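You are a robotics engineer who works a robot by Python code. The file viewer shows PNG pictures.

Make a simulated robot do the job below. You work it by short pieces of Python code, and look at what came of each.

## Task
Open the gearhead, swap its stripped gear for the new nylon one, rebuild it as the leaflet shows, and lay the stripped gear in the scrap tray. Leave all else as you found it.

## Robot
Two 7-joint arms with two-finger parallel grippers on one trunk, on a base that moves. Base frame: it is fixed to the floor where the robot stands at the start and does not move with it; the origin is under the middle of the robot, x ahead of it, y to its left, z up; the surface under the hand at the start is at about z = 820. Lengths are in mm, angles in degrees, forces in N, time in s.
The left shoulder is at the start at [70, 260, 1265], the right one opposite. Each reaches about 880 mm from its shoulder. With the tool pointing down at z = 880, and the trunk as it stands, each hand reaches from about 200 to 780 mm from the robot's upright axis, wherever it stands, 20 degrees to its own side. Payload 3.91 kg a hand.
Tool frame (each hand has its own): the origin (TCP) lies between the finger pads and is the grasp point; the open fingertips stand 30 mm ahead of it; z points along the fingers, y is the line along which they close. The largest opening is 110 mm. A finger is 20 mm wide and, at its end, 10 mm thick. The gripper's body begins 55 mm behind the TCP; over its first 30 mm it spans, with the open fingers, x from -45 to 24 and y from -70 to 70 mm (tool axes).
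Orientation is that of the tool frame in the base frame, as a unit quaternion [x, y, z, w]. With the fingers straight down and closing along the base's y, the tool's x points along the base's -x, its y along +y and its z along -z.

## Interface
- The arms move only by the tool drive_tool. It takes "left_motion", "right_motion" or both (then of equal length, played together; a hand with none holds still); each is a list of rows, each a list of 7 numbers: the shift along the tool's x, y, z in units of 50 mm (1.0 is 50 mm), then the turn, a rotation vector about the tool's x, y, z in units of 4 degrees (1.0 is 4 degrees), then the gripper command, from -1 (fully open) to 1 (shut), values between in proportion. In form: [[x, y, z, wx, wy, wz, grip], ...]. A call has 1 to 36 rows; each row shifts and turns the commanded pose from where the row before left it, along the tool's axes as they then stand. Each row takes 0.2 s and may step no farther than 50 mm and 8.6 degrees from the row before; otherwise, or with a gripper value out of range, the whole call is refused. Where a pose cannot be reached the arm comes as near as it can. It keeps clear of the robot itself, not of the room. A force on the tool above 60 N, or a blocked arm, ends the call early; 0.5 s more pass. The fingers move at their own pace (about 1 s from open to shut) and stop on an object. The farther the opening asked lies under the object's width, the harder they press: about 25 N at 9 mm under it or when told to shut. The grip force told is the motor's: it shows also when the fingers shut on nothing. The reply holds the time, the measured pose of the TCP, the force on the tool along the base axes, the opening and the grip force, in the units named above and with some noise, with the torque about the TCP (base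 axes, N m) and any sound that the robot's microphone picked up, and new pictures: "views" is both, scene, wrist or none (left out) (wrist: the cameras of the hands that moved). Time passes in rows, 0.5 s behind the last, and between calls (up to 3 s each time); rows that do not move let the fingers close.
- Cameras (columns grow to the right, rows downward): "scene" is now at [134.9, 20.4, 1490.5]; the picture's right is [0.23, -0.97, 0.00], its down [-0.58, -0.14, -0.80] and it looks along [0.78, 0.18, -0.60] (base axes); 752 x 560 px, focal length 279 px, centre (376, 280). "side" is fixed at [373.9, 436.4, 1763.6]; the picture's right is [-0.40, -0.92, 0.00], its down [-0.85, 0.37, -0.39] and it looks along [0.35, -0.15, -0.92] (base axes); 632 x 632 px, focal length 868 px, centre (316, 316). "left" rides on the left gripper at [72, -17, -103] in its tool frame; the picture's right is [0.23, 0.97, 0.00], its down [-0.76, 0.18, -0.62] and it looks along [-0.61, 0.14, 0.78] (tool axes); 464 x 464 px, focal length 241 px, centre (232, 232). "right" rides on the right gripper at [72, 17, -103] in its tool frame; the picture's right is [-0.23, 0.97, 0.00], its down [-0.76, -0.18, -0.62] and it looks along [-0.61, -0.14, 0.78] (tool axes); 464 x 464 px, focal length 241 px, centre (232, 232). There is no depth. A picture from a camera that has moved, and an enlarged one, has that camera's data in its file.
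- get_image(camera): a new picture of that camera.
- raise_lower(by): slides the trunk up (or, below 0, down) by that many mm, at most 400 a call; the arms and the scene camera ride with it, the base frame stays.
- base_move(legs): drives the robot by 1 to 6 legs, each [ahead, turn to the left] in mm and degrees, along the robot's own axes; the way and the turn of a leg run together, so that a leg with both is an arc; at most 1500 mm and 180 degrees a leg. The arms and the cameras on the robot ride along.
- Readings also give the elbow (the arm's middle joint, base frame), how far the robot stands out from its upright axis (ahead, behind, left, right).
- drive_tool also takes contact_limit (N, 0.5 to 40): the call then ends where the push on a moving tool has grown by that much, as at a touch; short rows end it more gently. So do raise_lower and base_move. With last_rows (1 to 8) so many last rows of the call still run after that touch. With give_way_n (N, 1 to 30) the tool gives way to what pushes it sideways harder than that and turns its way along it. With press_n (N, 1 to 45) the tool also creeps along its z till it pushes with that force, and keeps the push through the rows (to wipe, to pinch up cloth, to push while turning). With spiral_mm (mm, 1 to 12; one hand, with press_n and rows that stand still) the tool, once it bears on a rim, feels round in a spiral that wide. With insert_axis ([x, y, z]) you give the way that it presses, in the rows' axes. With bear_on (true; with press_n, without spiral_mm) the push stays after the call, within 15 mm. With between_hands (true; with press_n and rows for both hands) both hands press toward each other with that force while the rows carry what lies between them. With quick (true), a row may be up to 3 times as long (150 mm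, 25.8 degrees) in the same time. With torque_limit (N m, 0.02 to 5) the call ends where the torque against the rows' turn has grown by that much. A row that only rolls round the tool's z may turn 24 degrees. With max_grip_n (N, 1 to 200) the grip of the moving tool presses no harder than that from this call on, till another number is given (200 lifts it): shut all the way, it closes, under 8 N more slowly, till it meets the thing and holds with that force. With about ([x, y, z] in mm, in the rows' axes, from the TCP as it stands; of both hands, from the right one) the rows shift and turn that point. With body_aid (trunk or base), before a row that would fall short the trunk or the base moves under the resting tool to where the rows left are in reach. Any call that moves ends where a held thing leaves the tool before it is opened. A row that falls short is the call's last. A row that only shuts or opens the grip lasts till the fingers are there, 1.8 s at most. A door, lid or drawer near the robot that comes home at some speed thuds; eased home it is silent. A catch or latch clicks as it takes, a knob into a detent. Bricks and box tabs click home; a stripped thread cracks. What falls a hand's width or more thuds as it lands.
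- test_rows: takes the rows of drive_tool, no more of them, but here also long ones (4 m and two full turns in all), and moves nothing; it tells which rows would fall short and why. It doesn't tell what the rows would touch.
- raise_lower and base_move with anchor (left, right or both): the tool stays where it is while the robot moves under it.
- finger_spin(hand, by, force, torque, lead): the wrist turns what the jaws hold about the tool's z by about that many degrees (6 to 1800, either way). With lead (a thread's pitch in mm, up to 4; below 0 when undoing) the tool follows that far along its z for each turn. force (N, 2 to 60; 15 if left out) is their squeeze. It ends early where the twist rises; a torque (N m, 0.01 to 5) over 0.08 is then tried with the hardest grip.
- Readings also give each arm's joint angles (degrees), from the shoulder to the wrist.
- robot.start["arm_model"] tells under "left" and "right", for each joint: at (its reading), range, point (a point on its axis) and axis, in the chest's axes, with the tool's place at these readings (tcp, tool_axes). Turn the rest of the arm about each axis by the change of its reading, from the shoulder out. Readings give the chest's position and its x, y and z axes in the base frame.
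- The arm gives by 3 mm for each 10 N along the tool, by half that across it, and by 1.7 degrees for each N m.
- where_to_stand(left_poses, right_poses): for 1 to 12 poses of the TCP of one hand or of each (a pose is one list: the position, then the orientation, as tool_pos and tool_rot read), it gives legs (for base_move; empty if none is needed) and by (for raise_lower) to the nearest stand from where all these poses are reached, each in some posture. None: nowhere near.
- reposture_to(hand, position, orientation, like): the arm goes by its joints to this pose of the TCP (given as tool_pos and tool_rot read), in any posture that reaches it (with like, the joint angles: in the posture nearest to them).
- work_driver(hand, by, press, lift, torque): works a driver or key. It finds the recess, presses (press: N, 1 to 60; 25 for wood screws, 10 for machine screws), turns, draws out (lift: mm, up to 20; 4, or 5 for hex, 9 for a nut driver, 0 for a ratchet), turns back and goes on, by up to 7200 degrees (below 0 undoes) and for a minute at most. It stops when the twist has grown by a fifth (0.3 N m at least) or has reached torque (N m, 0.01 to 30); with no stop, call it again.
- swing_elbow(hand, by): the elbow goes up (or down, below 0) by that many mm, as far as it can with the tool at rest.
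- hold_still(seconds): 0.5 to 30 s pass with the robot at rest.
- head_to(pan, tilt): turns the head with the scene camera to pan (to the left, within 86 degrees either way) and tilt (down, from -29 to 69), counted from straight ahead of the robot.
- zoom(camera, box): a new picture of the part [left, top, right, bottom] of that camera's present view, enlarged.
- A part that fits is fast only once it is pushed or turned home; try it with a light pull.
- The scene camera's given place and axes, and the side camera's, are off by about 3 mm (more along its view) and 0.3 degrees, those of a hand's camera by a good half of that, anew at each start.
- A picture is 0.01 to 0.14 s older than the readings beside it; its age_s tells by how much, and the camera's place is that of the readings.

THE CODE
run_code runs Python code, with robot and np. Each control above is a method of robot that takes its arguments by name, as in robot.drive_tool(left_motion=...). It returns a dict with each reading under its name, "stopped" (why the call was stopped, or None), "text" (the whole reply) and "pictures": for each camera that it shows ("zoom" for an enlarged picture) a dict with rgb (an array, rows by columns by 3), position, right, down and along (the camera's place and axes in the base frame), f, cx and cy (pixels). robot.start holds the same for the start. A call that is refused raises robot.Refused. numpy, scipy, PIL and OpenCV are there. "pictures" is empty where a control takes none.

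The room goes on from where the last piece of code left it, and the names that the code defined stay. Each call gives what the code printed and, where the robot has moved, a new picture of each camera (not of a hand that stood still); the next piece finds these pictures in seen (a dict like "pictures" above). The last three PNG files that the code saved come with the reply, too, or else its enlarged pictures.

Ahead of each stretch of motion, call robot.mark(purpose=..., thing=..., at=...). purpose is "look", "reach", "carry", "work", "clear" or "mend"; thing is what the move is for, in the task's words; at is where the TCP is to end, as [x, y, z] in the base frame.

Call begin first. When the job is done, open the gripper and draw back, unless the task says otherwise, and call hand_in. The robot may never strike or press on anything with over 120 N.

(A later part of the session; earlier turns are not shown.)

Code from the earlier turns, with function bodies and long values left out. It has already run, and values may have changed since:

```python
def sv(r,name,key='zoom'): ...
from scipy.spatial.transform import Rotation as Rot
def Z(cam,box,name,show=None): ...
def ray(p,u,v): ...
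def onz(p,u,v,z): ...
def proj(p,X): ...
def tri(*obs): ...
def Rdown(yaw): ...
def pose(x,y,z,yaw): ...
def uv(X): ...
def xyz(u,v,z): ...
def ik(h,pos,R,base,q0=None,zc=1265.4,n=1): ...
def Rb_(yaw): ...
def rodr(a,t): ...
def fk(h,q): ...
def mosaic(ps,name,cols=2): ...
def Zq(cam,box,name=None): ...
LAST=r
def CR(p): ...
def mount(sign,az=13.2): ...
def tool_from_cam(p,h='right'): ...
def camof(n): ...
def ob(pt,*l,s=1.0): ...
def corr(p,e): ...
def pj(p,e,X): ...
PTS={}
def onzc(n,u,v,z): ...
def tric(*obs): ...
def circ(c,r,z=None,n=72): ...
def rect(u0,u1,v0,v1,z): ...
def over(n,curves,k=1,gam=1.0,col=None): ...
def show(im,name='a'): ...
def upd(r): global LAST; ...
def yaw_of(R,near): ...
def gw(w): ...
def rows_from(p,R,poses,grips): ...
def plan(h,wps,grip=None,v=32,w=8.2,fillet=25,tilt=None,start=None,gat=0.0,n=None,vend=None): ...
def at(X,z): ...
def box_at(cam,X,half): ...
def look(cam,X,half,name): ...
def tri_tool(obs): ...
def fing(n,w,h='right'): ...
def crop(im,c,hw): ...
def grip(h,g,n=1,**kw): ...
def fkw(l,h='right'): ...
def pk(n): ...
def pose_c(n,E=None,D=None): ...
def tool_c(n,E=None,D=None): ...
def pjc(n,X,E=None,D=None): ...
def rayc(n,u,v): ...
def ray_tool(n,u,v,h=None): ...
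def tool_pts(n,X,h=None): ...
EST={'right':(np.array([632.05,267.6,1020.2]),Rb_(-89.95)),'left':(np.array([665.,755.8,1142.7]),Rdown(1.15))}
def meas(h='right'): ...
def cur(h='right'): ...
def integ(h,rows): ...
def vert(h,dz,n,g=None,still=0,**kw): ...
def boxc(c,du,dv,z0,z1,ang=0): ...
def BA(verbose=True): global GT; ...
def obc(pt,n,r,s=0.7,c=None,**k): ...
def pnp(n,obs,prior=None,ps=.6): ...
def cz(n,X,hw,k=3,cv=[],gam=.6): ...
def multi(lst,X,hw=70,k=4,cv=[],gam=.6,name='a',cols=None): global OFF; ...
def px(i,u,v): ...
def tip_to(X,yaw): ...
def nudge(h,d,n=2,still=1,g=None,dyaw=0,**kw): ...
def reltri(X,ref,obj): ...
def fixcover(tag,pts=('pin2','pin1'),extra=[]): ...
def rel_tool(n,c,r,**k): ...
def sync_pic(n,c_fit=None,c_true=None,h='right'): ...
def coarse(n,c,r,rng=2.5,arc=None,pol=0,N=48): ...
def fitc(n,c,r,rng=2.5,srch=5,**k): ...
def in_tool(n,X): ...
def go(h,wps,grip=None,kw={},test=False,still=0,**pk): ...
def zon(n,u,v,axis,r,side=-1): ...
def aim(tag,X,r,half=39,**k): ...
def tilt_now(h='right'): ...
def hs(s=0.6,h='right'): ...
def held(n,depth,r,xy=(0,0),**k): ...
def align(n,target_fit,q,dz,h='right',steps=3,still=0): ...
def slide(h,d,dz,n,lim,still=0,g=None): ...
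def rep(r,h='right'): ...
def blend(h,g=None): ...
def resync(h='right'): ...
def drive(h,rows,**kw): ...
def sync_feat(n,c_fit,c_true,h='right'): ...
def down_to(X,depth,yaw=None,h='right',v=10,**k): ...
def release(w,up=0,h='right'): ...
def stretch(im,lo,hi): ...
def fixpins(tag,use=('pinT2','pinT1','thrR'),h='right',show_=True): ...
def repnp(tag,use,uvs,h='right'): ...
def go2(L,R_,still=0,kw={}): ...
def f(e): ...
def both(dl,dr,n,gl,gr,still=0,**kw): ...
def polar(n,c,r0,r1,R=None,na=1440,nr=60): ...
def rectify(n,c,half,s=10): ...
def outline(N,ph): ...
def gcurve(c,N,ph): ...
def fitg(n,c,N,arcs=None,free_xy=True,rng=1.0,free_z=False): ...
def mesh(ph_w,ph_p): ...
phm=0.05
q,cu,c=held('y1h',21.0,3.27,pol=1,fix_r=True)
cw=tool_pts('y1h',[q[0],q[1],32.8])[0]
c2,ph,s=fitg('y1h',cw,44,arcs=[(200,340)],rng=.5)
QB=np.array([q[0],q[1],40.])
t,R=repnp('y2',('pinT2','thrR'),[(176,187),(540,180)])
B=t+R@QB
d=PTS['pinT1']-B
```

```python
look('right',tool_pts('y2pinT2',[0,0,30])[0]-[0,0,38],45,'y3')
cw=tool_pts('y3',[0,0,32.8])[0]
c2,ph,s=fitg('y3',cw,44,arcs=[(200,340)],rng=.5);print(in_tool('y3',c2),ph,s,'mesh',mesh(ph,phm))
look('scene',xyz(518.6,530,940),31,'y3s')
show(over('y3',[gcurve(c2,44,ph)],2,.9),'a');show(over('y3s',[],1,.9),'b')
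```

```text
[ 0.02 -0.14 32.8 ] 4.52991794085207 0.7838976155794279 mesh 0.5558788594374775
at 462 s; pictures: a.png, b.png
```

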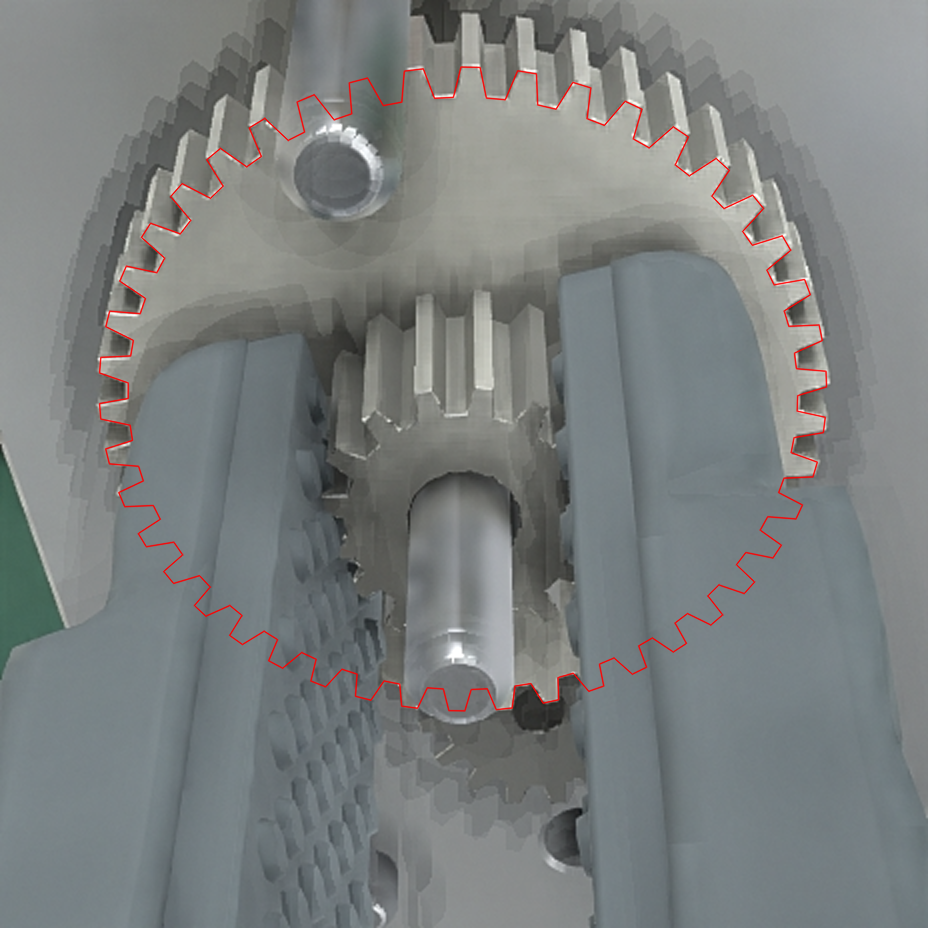

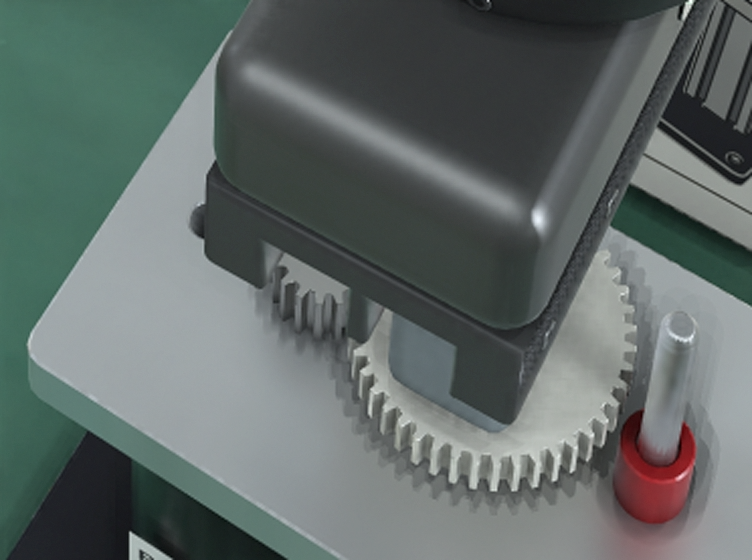

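```python
r=nudge('right',xyz(.3,0,-14),n=7,still=0,dyaw=-.3,contact_limit=6)
look('scene',xyz(518.6,515,940),31,'y4s');show(over('y4s',[],1,.9),'b')
```

```text
[464.2] right meas [519.11 509.75 970.78] diff [0. 0. 0.] yaw -268.24 tilt [-0.29  0.2 ] F [-0.45 -0.57  1.2 ] M [-0.   -0.06 -0.05] w 14.1 gf 24.6 q4,7 [103. 126.]
   >> stopped in row 7 (right hand): the force on the tool changed by as much as was asked; the  []
at 464 s; pictures: scene, right, side, b.png
```

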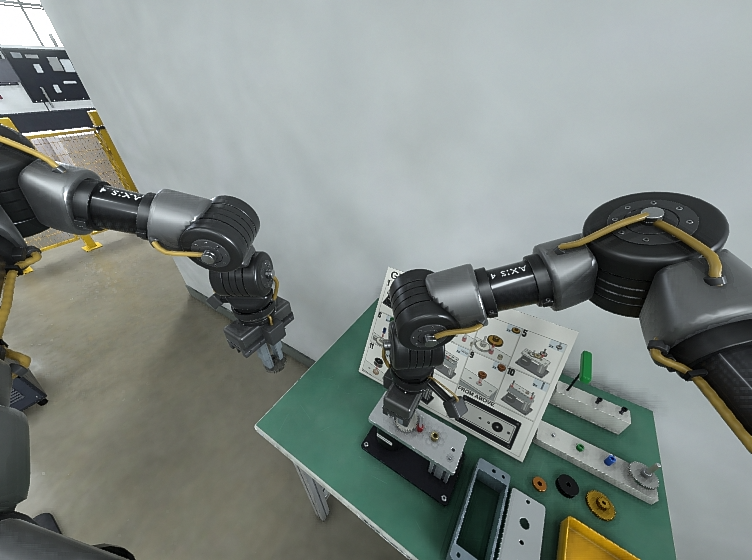

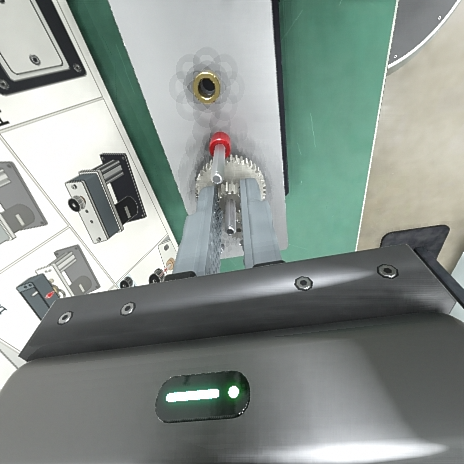

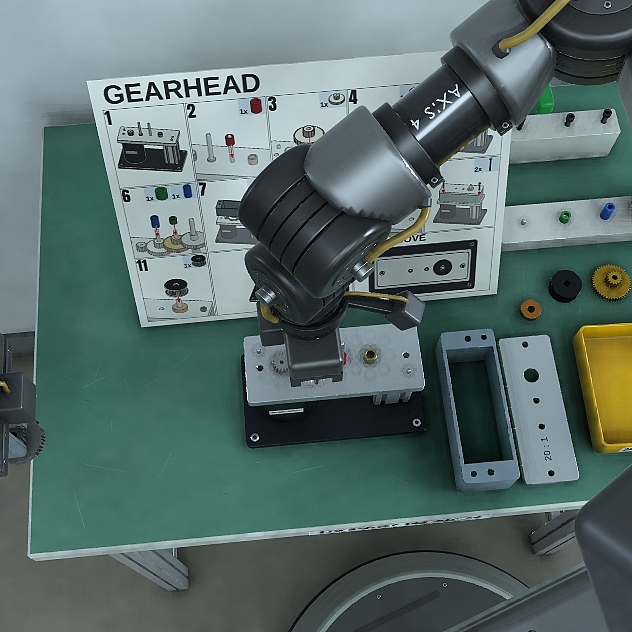

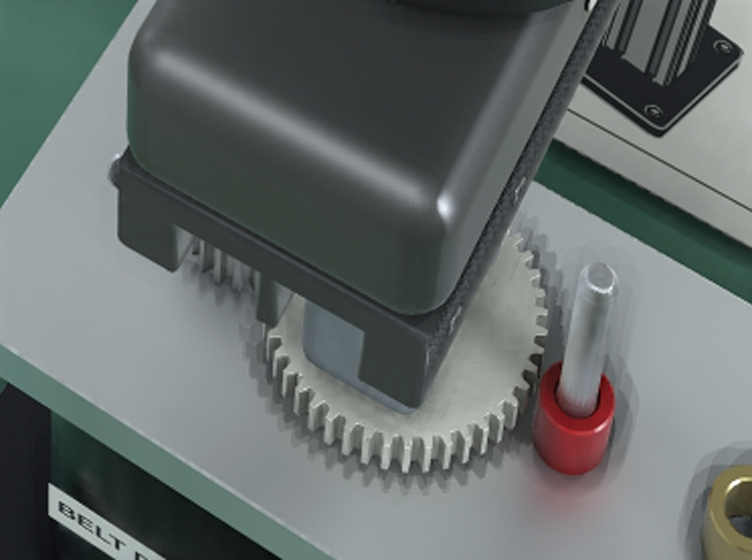

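```python
robot.mark(purpose='clear',thing='new nylon gear',at=list(map(float,at(PTS['pinT1'],1020))))
release(28)
BG=xyz(622.3,143.1,862.2)
robot.mark(purpose='reach',thing='brass gear',at=list(map(float,BG)))
p=EST['right'][0]
r=go('right',[(at(p,1026),-268.2),(xyz(560,270,1000),-270),(at(BG,915),-270),(at(BG,880),-270)],fillet=[14,60,25],still=3)
look('side',at(PTS['pinT1'],945),53,'y5');look('scene',at(PTS['pinT1'],940),31,'y5s')
show(over('y5',[],1,.9),'a');show(over('y5s',[],1,.9),'b')
```

```text
[464.9] right meas [518.83 509.2  970.33] diff [-0.28 -0.55 -0.45] yaw -268.20 tilt [-0.29  0.2 ] F [-0.77 -1.51  0.1 ] M [0.01 0.01 0.01] w 28.5 gf 0.1 q4,7 [104. 127.]
[469.2] right meas [620.01 140.58 878.59] diff [-0.46 -0.5  -0.28] yaw -270.26 tilt [0.03 0.26] F [ 0.18 -0.57 -0.9 ] M [ 0.01 -0.02  0.  ] w 28.5 gf 0.0 q4,7 [122.  85.]
at 469 s; pictures: scene, right, side, a.png, b.png
```

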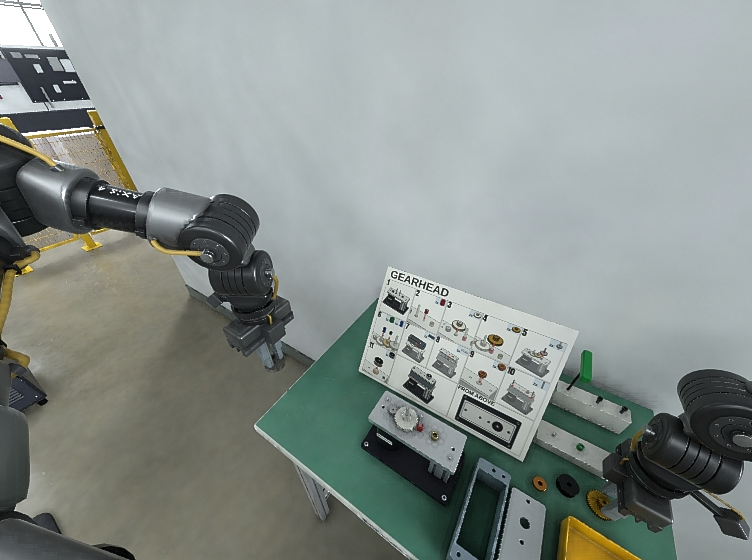

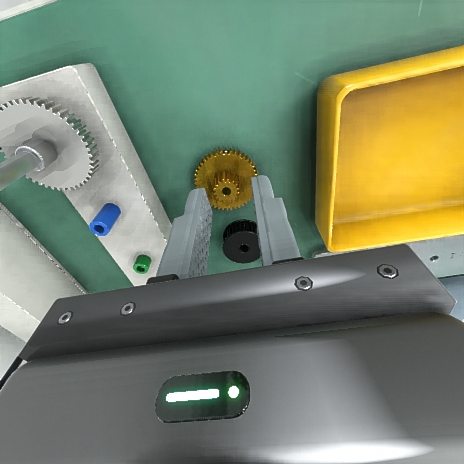

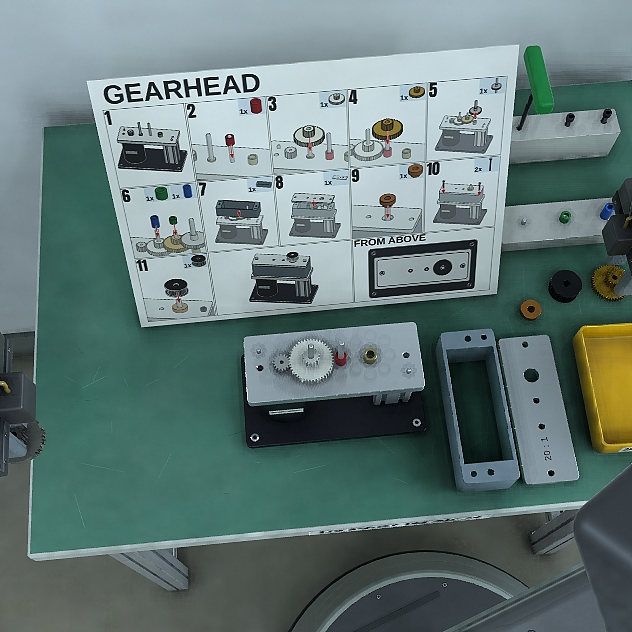

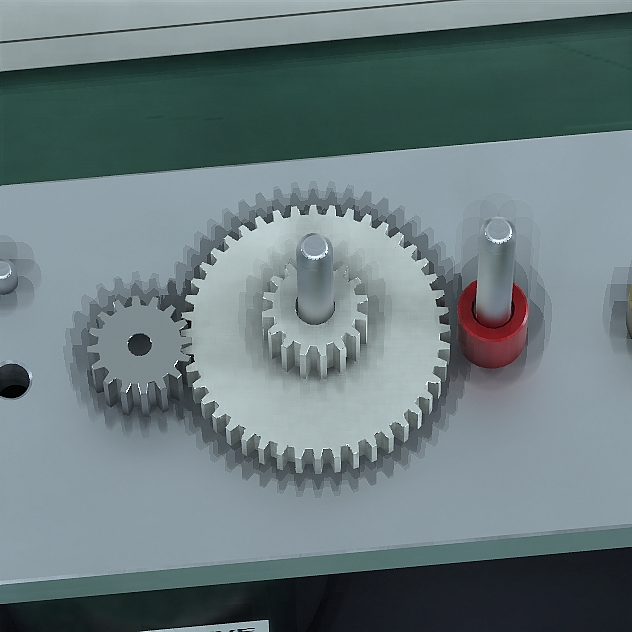

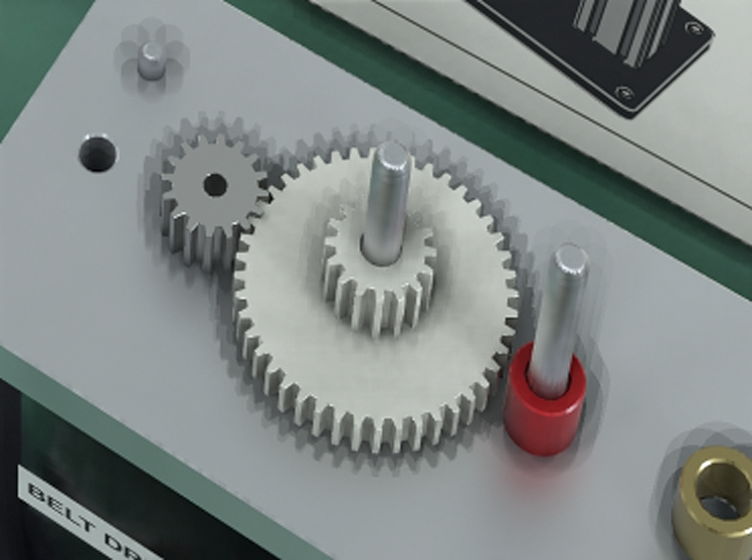

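```python
c1,pw1,s=fitg('y5',at(PTS['pinT1'],937.5),44,rng=1.0);print('wheel',uv(c1),pw1,s)
c2,pp1,s=fitg('y5',at(PTS['pinT1'],949.5),16,rng=1.0,arcs=[(60,300)]);print('pinion',uv(c2),pp1,s)
show(over('y5',[gcurve(c1,44,pw1),gcurve(c2,16,pp1)],2,.9),'a')
X=at(BG,840.2)
c,r_,e=aim('y6',X,3.27,half=45,pol=1,fix_r=True,rng=4)
c3,pp2,s=fitg('y6',c,16,rng=.75);print('brass pinion',uv(c3),pp2,s)
c4,pw2,s=fitg('y6',at(c,828.2),44,rng=.75,arcs=[(190,350)]);print('brass wheel',uv(c4),pw2,s)
show(over('y6',[circ(c,r_),gcurve(c3,16,pp2),gcurve(c4,44,pw2)],2,.8),'b')
print('mesh now',mesh(pw2,pp1))
```

```text
wheel [518.76 509.68 937.5 ] 3.984049872576347 1.466383991221996
pinion [518.72 509.65 949.5 ] 3.7496182140207015 1.100492260078032
y6 fit-model uv [ 1.22 -2.62  0.  ] r 3.27 e 0.04 in tool [-0.78 -3.14 38.57]
brass pinion [623.5 140.4 840.2] 21.970908694347468 1.2108005319769406
brass wheel [623.49 140.45 828.2 ] 3.7114096064787163 1.382185351540421
mesh now 0.6202664280816492
at 469 s; pictures: a.png, b.png
```

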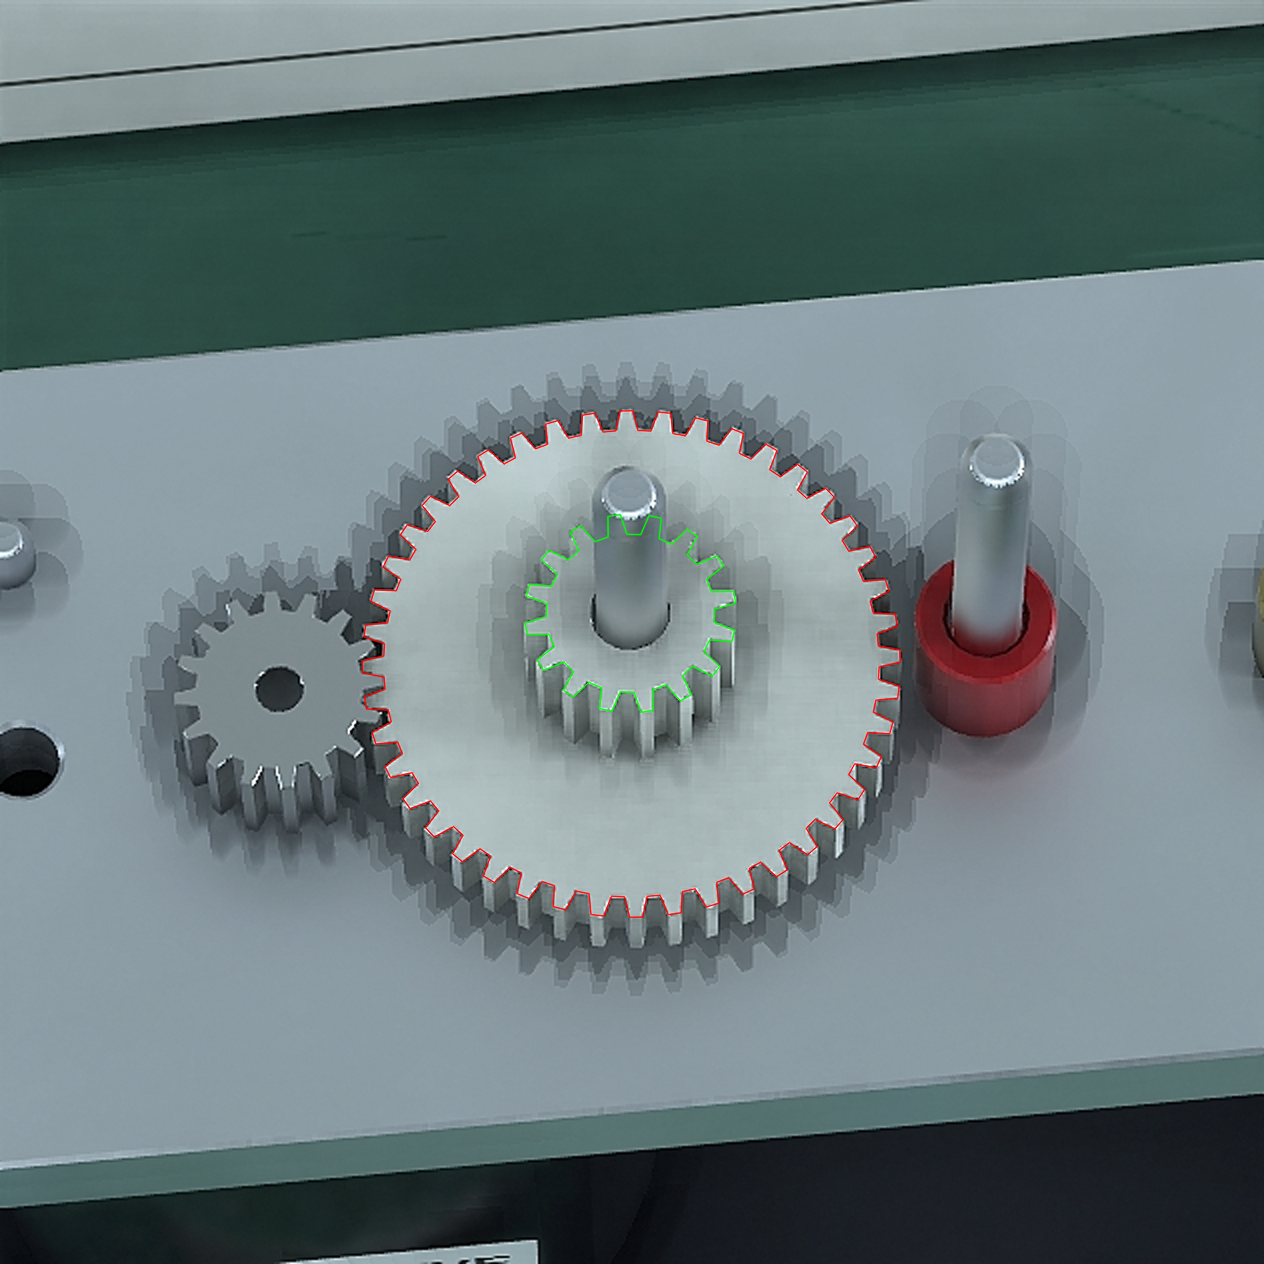

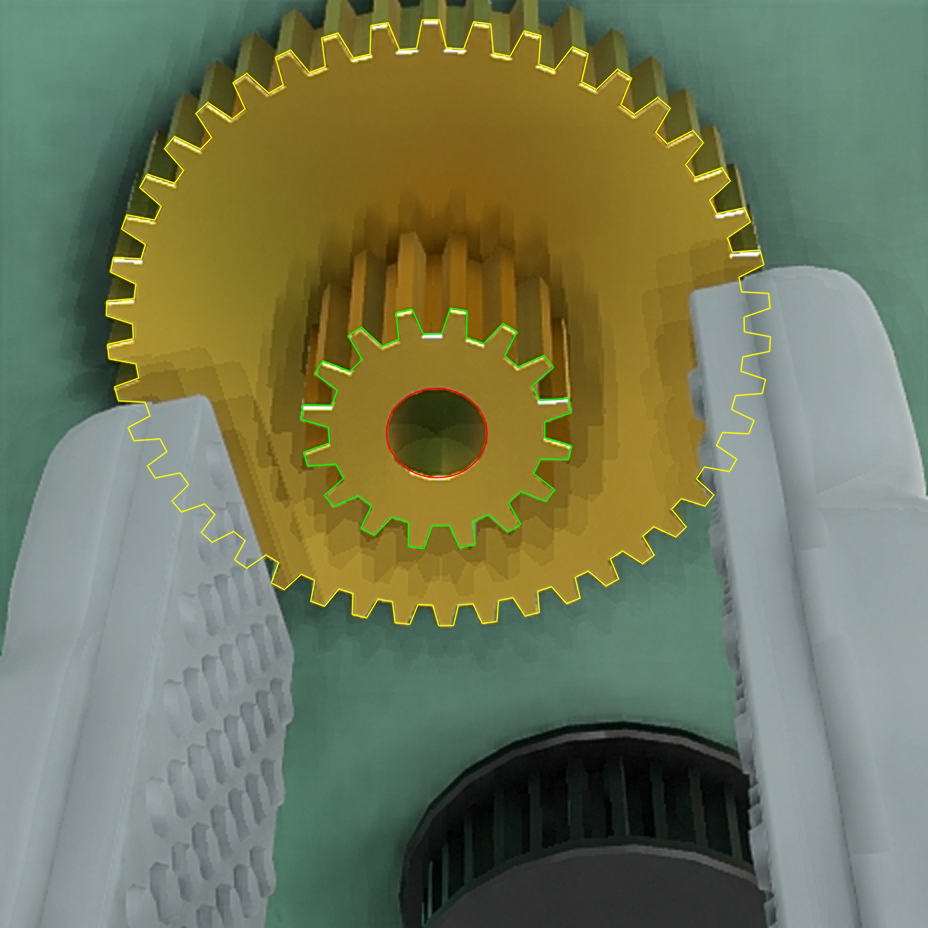

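```python
r=align('y6',c,[0,0,38.57],-17.6,steps=4,still=0)
r=grip('right',1.0,max_grip_n=200)
look('right',tool_pts('y6',[0,0,30])[0]+xyz(3,0,-17.6),45,'y7')
q,cu,c=held('y7',21.0,3.27,pol=1)
cw=tool_pts('y7',[q[0],q[1],33])[0]
c2,ph,s=fitg('y7',cw,44,arcs=[(200,340)],rng=.5);print(in_tool('y7',c2),ph,s,'mesh',mesh(ph,pp1),'yaw pic',yaw_of(Rot.from_matrix(tool_c('y7')[1]),-268))
show(over('y7',[cu,gcurve(c2,44,ph)],2,.9),'a')
```

```text
align uv [  3.14   0.77 -17.6 ]
[470.4] right meas [621.57 142.66 862.92] diff [-2.04  0.8   1.65] yaw -270.10 tilt [-0.04  0.35] F [ 0.38 -0.19  0.1 ] M [-0.02 -0.01  0.03] w 28.5 gf 0.0 q4,7 [120.  83.]
[471.1] right meas [621.77 142.66 862.89] diff [-1.83  0.81  1.61] yaw -270.10 tilt [-0.04  0.32] F [0.13 0.25 1.1 ] M [-0.01 -0.    0.01] w 14.6 gf 24.6 q4,7 [120.  83.]
held at depth 21.0 [ 1.72  0.39 21.01] r 3.18 e 0.03
[ 1.36  0.24 33.  ] 3.3829655724527776 1.211750531846496 mesh 0.5801232683673732 yaw pic -270.0767954343631
at 471 s; pictures: scene, right, side, a.png
```

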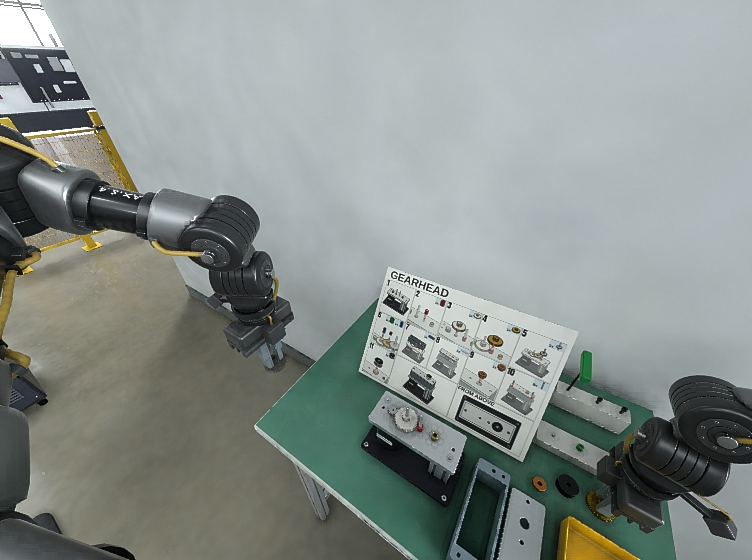

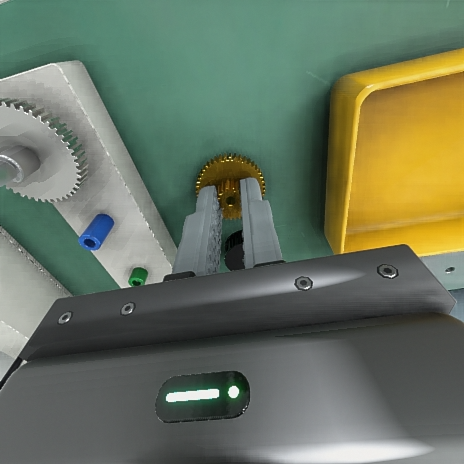

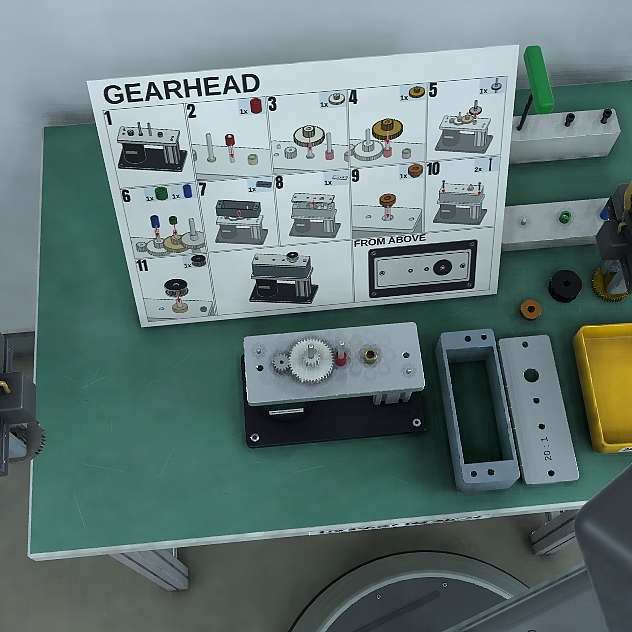

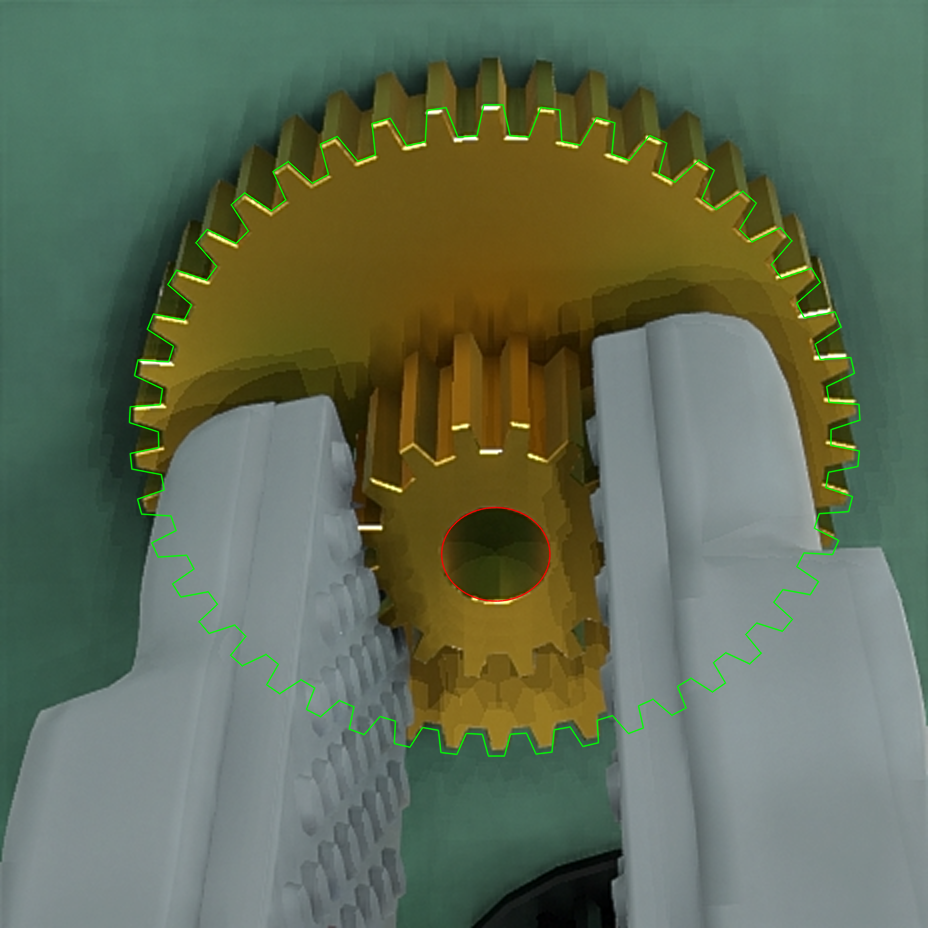

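```python
cw=tool_pts('y7',[.35,0,34.8])[0]
c2,ph,s=fitg('y7',cw,44,arcs=[(170,370),(75,105)],rng=.5,free_z=True);qw=in_tool('y7',c2);print(qw,ph,s)
q,cu,c=held('y7',qw[2]-12,3.27,xy=qw[:2],pol=1)
QB=np.array([q[0],q[1],qw[2]+7.2])
yaw=-270.08-(mesh(ph,pp1)-.5)*360/44;print('yaw',yaw,QB)
tgt=at(PTS['pinT2'],978.3+5.5+QB[2])
robot.mark(purpose='carry',thing='brass gear',at=list(map(float,tgt)))
p=EST['right'][0]
r=go('right',[(at(p,915),-270),(xyz(565,260,1020),-270.4),(xyz(520,400,1036),yaw),(tgt,yaw)],fillet=[25,60,40],still=3)
n=fixpins('y8',use=('thrR',))
look('right',xyz(518.6,449.4,940),39,'y8b')
look('scene',at(PTS['pinT2'],975),31,'y8s')
show(over('y8b',[circ(xyz(518.66,449.41,940),4.2),circ(xyz(518.66,449.41,940),7)],2,.9),'a');show(over('y8s',[PTS['pinT1'],PTS['pinT2']],1,.8),'b')
```

```text
[ 0.77  0.11 34.56] 3.780370252804181 1.2683486729673883
held at depth 22.564203732698573 [ 0.8   0.17 22.56] r 3.22 e 0.03
yaw -271.1329586942662 [ 0.8   0.17 41.76]
[475.1] right meas [ 520.77  482.89 1026.47] diff [0.43 0.65 0.18] yaw -271.16 tilt [-0.18  0.19] F [-0.31  0.95 -1.3 ] M [0.01 0.03 0.01] w 14.6 gf 24.7 q4,7 [111. 133.]
  thrR [1.42 0.16 0.  ] e 0.00
pnp d [-1.21  0.24  0.17  0.01  0.05 -0.01] res [ 0.3 -0.1] tool uv [ 519.64  482.47 1026.29]
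at 475 s; pictures: scene, right, side, c.png, a.png, b.png
```

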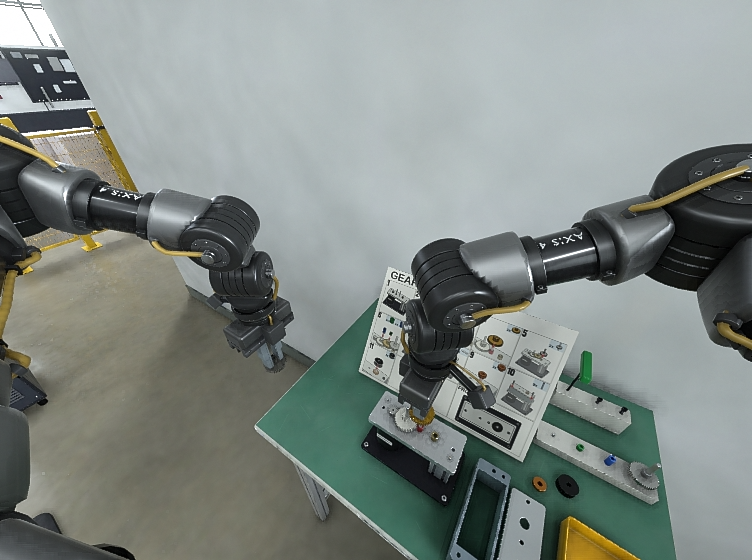

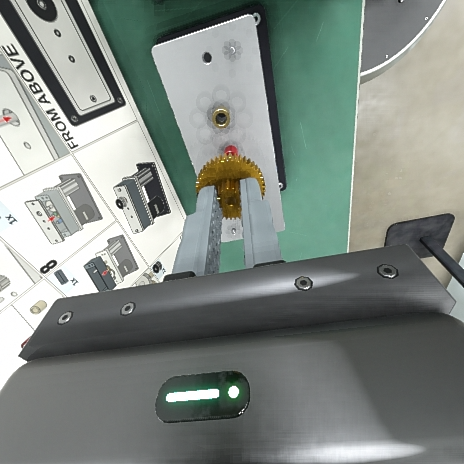

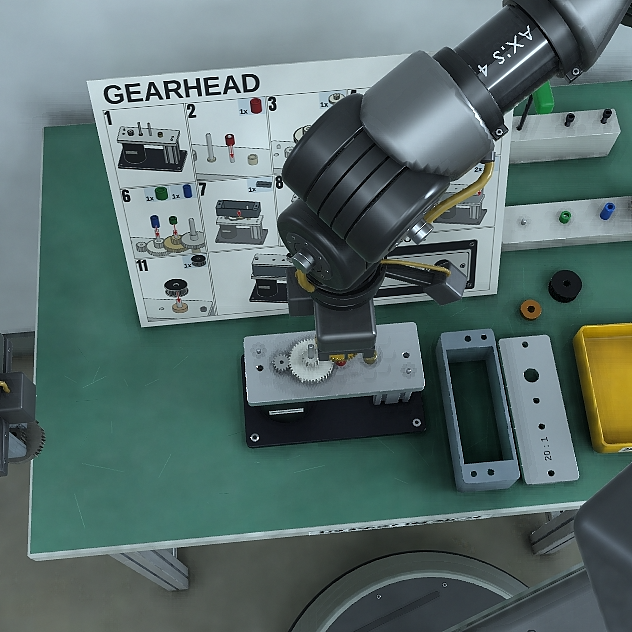

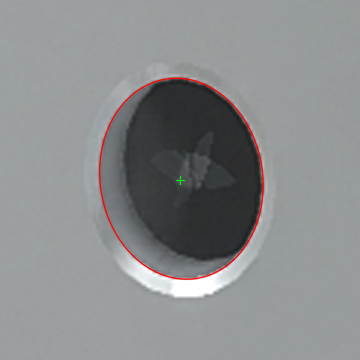

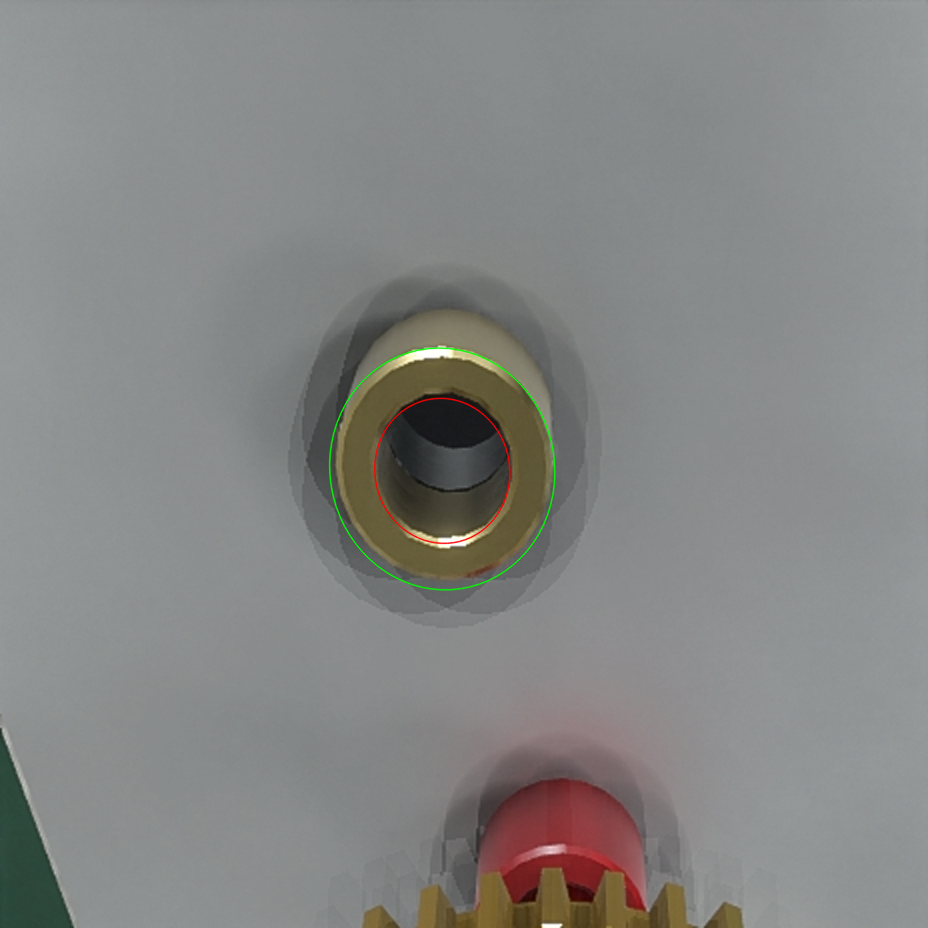

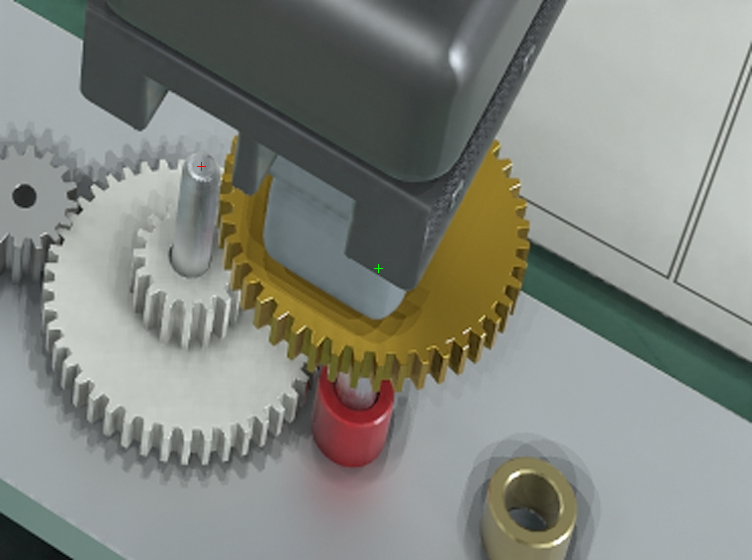

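```python
# scene bias from pin 2 top in y5s
cb,rb,e=fitc('y8s',xyz(518.66,449.41,940),6.75,fix_r=False,arc=(150,390));print(uv(cb),rb,e)
for z in (938,939,940,941):
    cb,rb,e=fitc('y8s',xyz(518.66,449.41,z),4.3,rng=1.5);c3,r3,e3=fitc('y8b',xyz(518.66,449.41,z),6.7,rng=1.5);print(z,uv(cb),rb,uv(c3),r3)
look('right',tool_pts('y8b',[0,0,30])[0],45,'y8g')
cw=tool_pts('y8g',[.8,0,34.6])[0]
c2,ph,s=fitg('y8g',cw,44,arcs=[(170,370),(75,105)],rng=.5,free_z=True);qw=in_tool('y8g',c2);print(qw,ph,s,mesh(ph,pp1))
q,cu,c=held('y8g',qw[2]-12,3.27,xy=qw[:2],pol=1)
show(over('y8g',[cu,gcurve(c2,44,ph)],2,.9),'a')
```

```text
[518.01 449.34 940.  ] 6.770565818044038 0.03630675340208667
938 [518.91 449.43 938.  ] 4.291339479988782 [518.69 449.56 938.  ] 6.763852515451975
939 [518.42 449.36 939.  ] 4.287747290947381 [518.58 449.35 939.  ] 6.737192985606449
940 [517.94 449.29 940.  ] 4.28179288905344 [518.49 449.13 940.  ] 6.699902207781154
941 [517.45 449.21 941.  ] 4.273661300778236 [518.39 448.91 941.  ] 6.6657697853335325
[ 0.67  0.05 34.7 ] 2.727348937540706 1.066100199584127 0.4999923463225642
held at depth 22.697997385670426 [ 0.69  0.15 22.7 ] r 3.23 e 0.03
at 475 s; pictures: a.png
```

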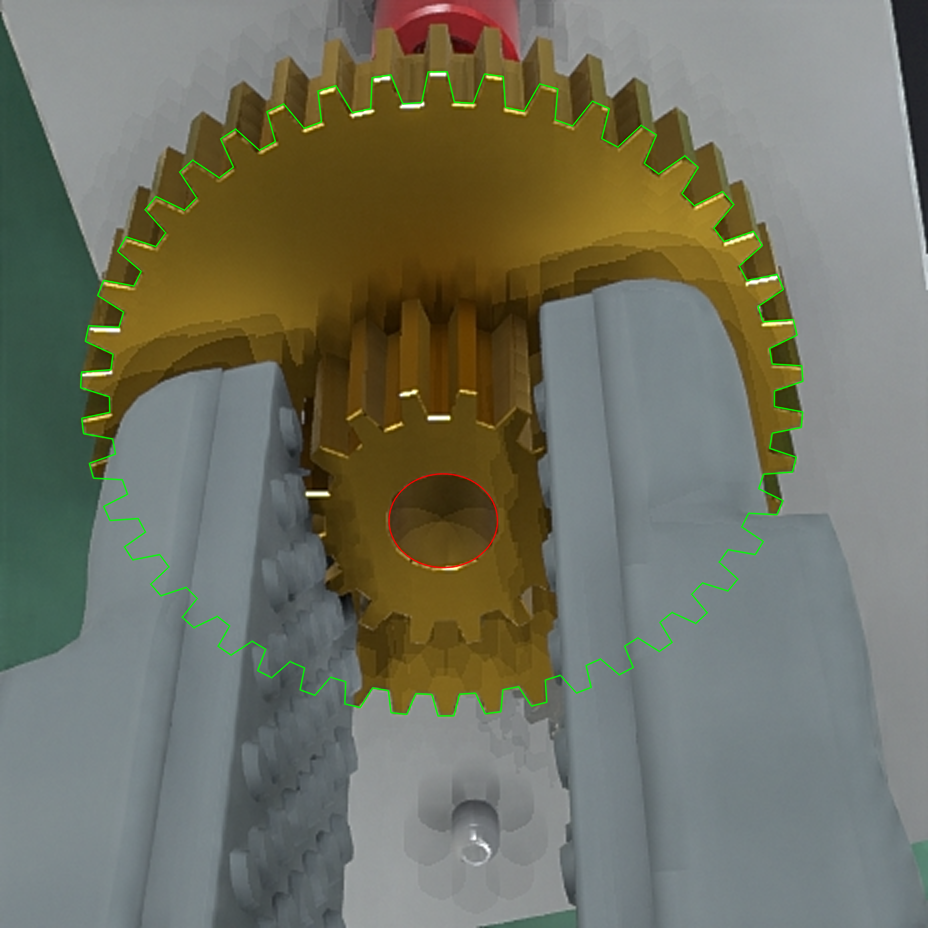

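```python
PTS['bush']=xyz(518.63,449.43,938.6)
def fixlm(tag,use,h='right'):
    obs=[];ims=[]
    for k in use:
        n=tag+k;look(h,PTS[k],39,n)
        if k=='bush': X=PTS[k];r=6.75;c,r_,e=fitc(n,X,r,fix_r=True,rng=3)
        elif k.startswith('thr'): X=PTS[k]-[0,0,.6];r=3.15;c,r_,e=fitc(n,X,r,pol=1,fix_r=True,rng=3)
        elif k.startswith('bolt'): X=PTS[k];r=2.;c,r_,e=fitc(n,X,r,pol=1,fix_r=True,rng=3)
        obs.append((X,n,*pjc(n,c)));ims.append((n,X,r));print(' ',k,uv(c-X),'e %.2f'%e)
    t,R=pnp(obs[0][1],obs,prior=(EST[h][0]+np.array(LAST[h+'_tool_pos']))/2,ps=.6)
    mosaic([cz(n,X,80,2,[circ(X,r)],gam=.8)[0] for n,X,r in ims],'c.png',len(ims))
    EST[h]=(t,EST[h][1]);return t,R
QB=np.array([.68,.08,41.9])
t,R=tool_c('y8g');B=t+R@QB;d=PTS['pinT2']-B;print(uv(B),uv(d))
robot.mark(purpose='carry',thing='brass gear onto pin 2',at=list(map(float,at(PTS['pinT2'],984))))
r=nudge('right',at(d,d[2]+2)+xyz(-.2,0,0),n=3,still=2)
t,R=fixlm('y9',('thrR','bush'));B=t+R@QB;d=PTS['pinT2']-B;print(uv(B),uv(d))
```

```text
[519.46 481.65 984.39] [-0.86 -2.01 -6.13]
[476.2] right meas [ 518.09  479.45 1021.45] diff [-0.49 -1.02 -0.71] yaw -271.22 tilt [-0.23  0.1 ] F [-0.32 -0.63 -1.8 ] M [ 0.01 -0.01  0.01] w 14.6 gf 25.5 q4,7 [112. 133.]
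  thrR [ 1.5  -1.55  0.  ] e 0.00
  bush [ 1.48 -1.55  0.  ] e 0.03
pnp d [-0.92  1.73  0.41  0.05  0.02  0.01] res [ 0.2  0.4 -0.  -0.5] tool uv [ 517.77  480.15 1021.24]
[517.64 479.32 979.35] [ 0.96  0.32 -1.09]
at 476 s; pictures: scene, right, side, c.png
```

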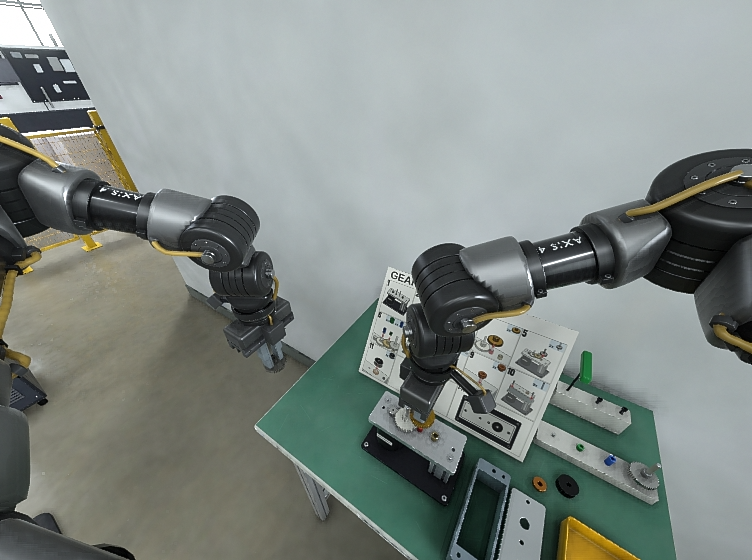

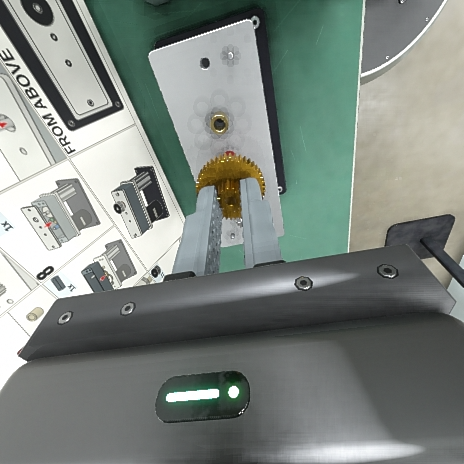

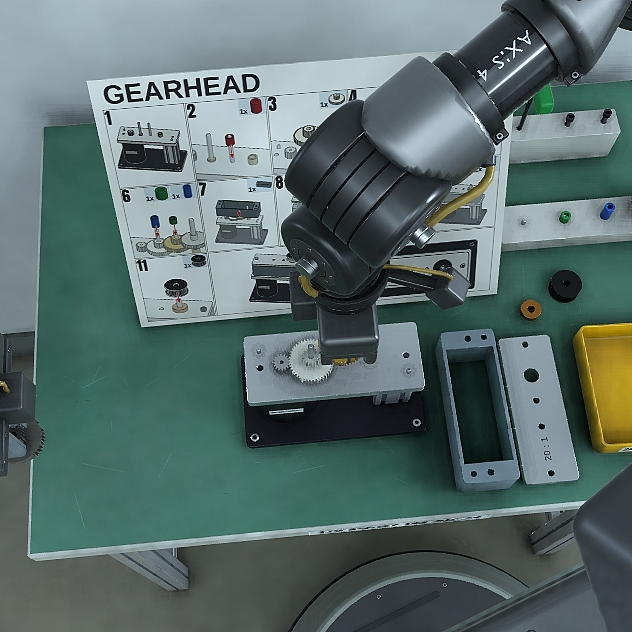

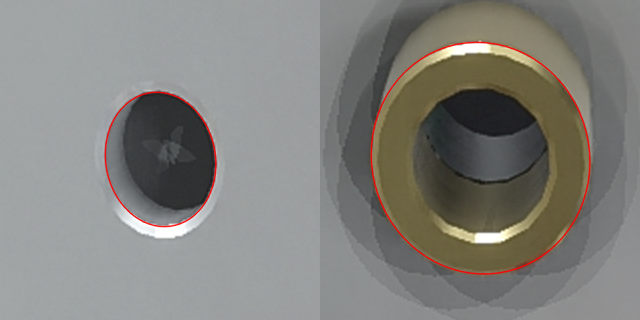

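```python
r=slide('right',at(d,0)*.9,-(B[2]-939.5),14,6)
look('scene',at(PTS['pinT2'],950),31,'z1s');show(over('z1s',[],1,.8),'b')
```

```text
[479.8] right meas [518.8  479.45 984.49] diff [0. 0. 0.] yaw -271.20 tilt [-0.11  0.09] F [ 1.2   3.12 -0.5 ] M [ 0.09 -0.02  0.02] w 14.6 gf 25.3 q4,7 [111. 132.]
   >> stopped in row 14 (right hand): the force on the tool changed by as much as was asked; the []
at 480 s; pictures: scene, right, side, b.png
```

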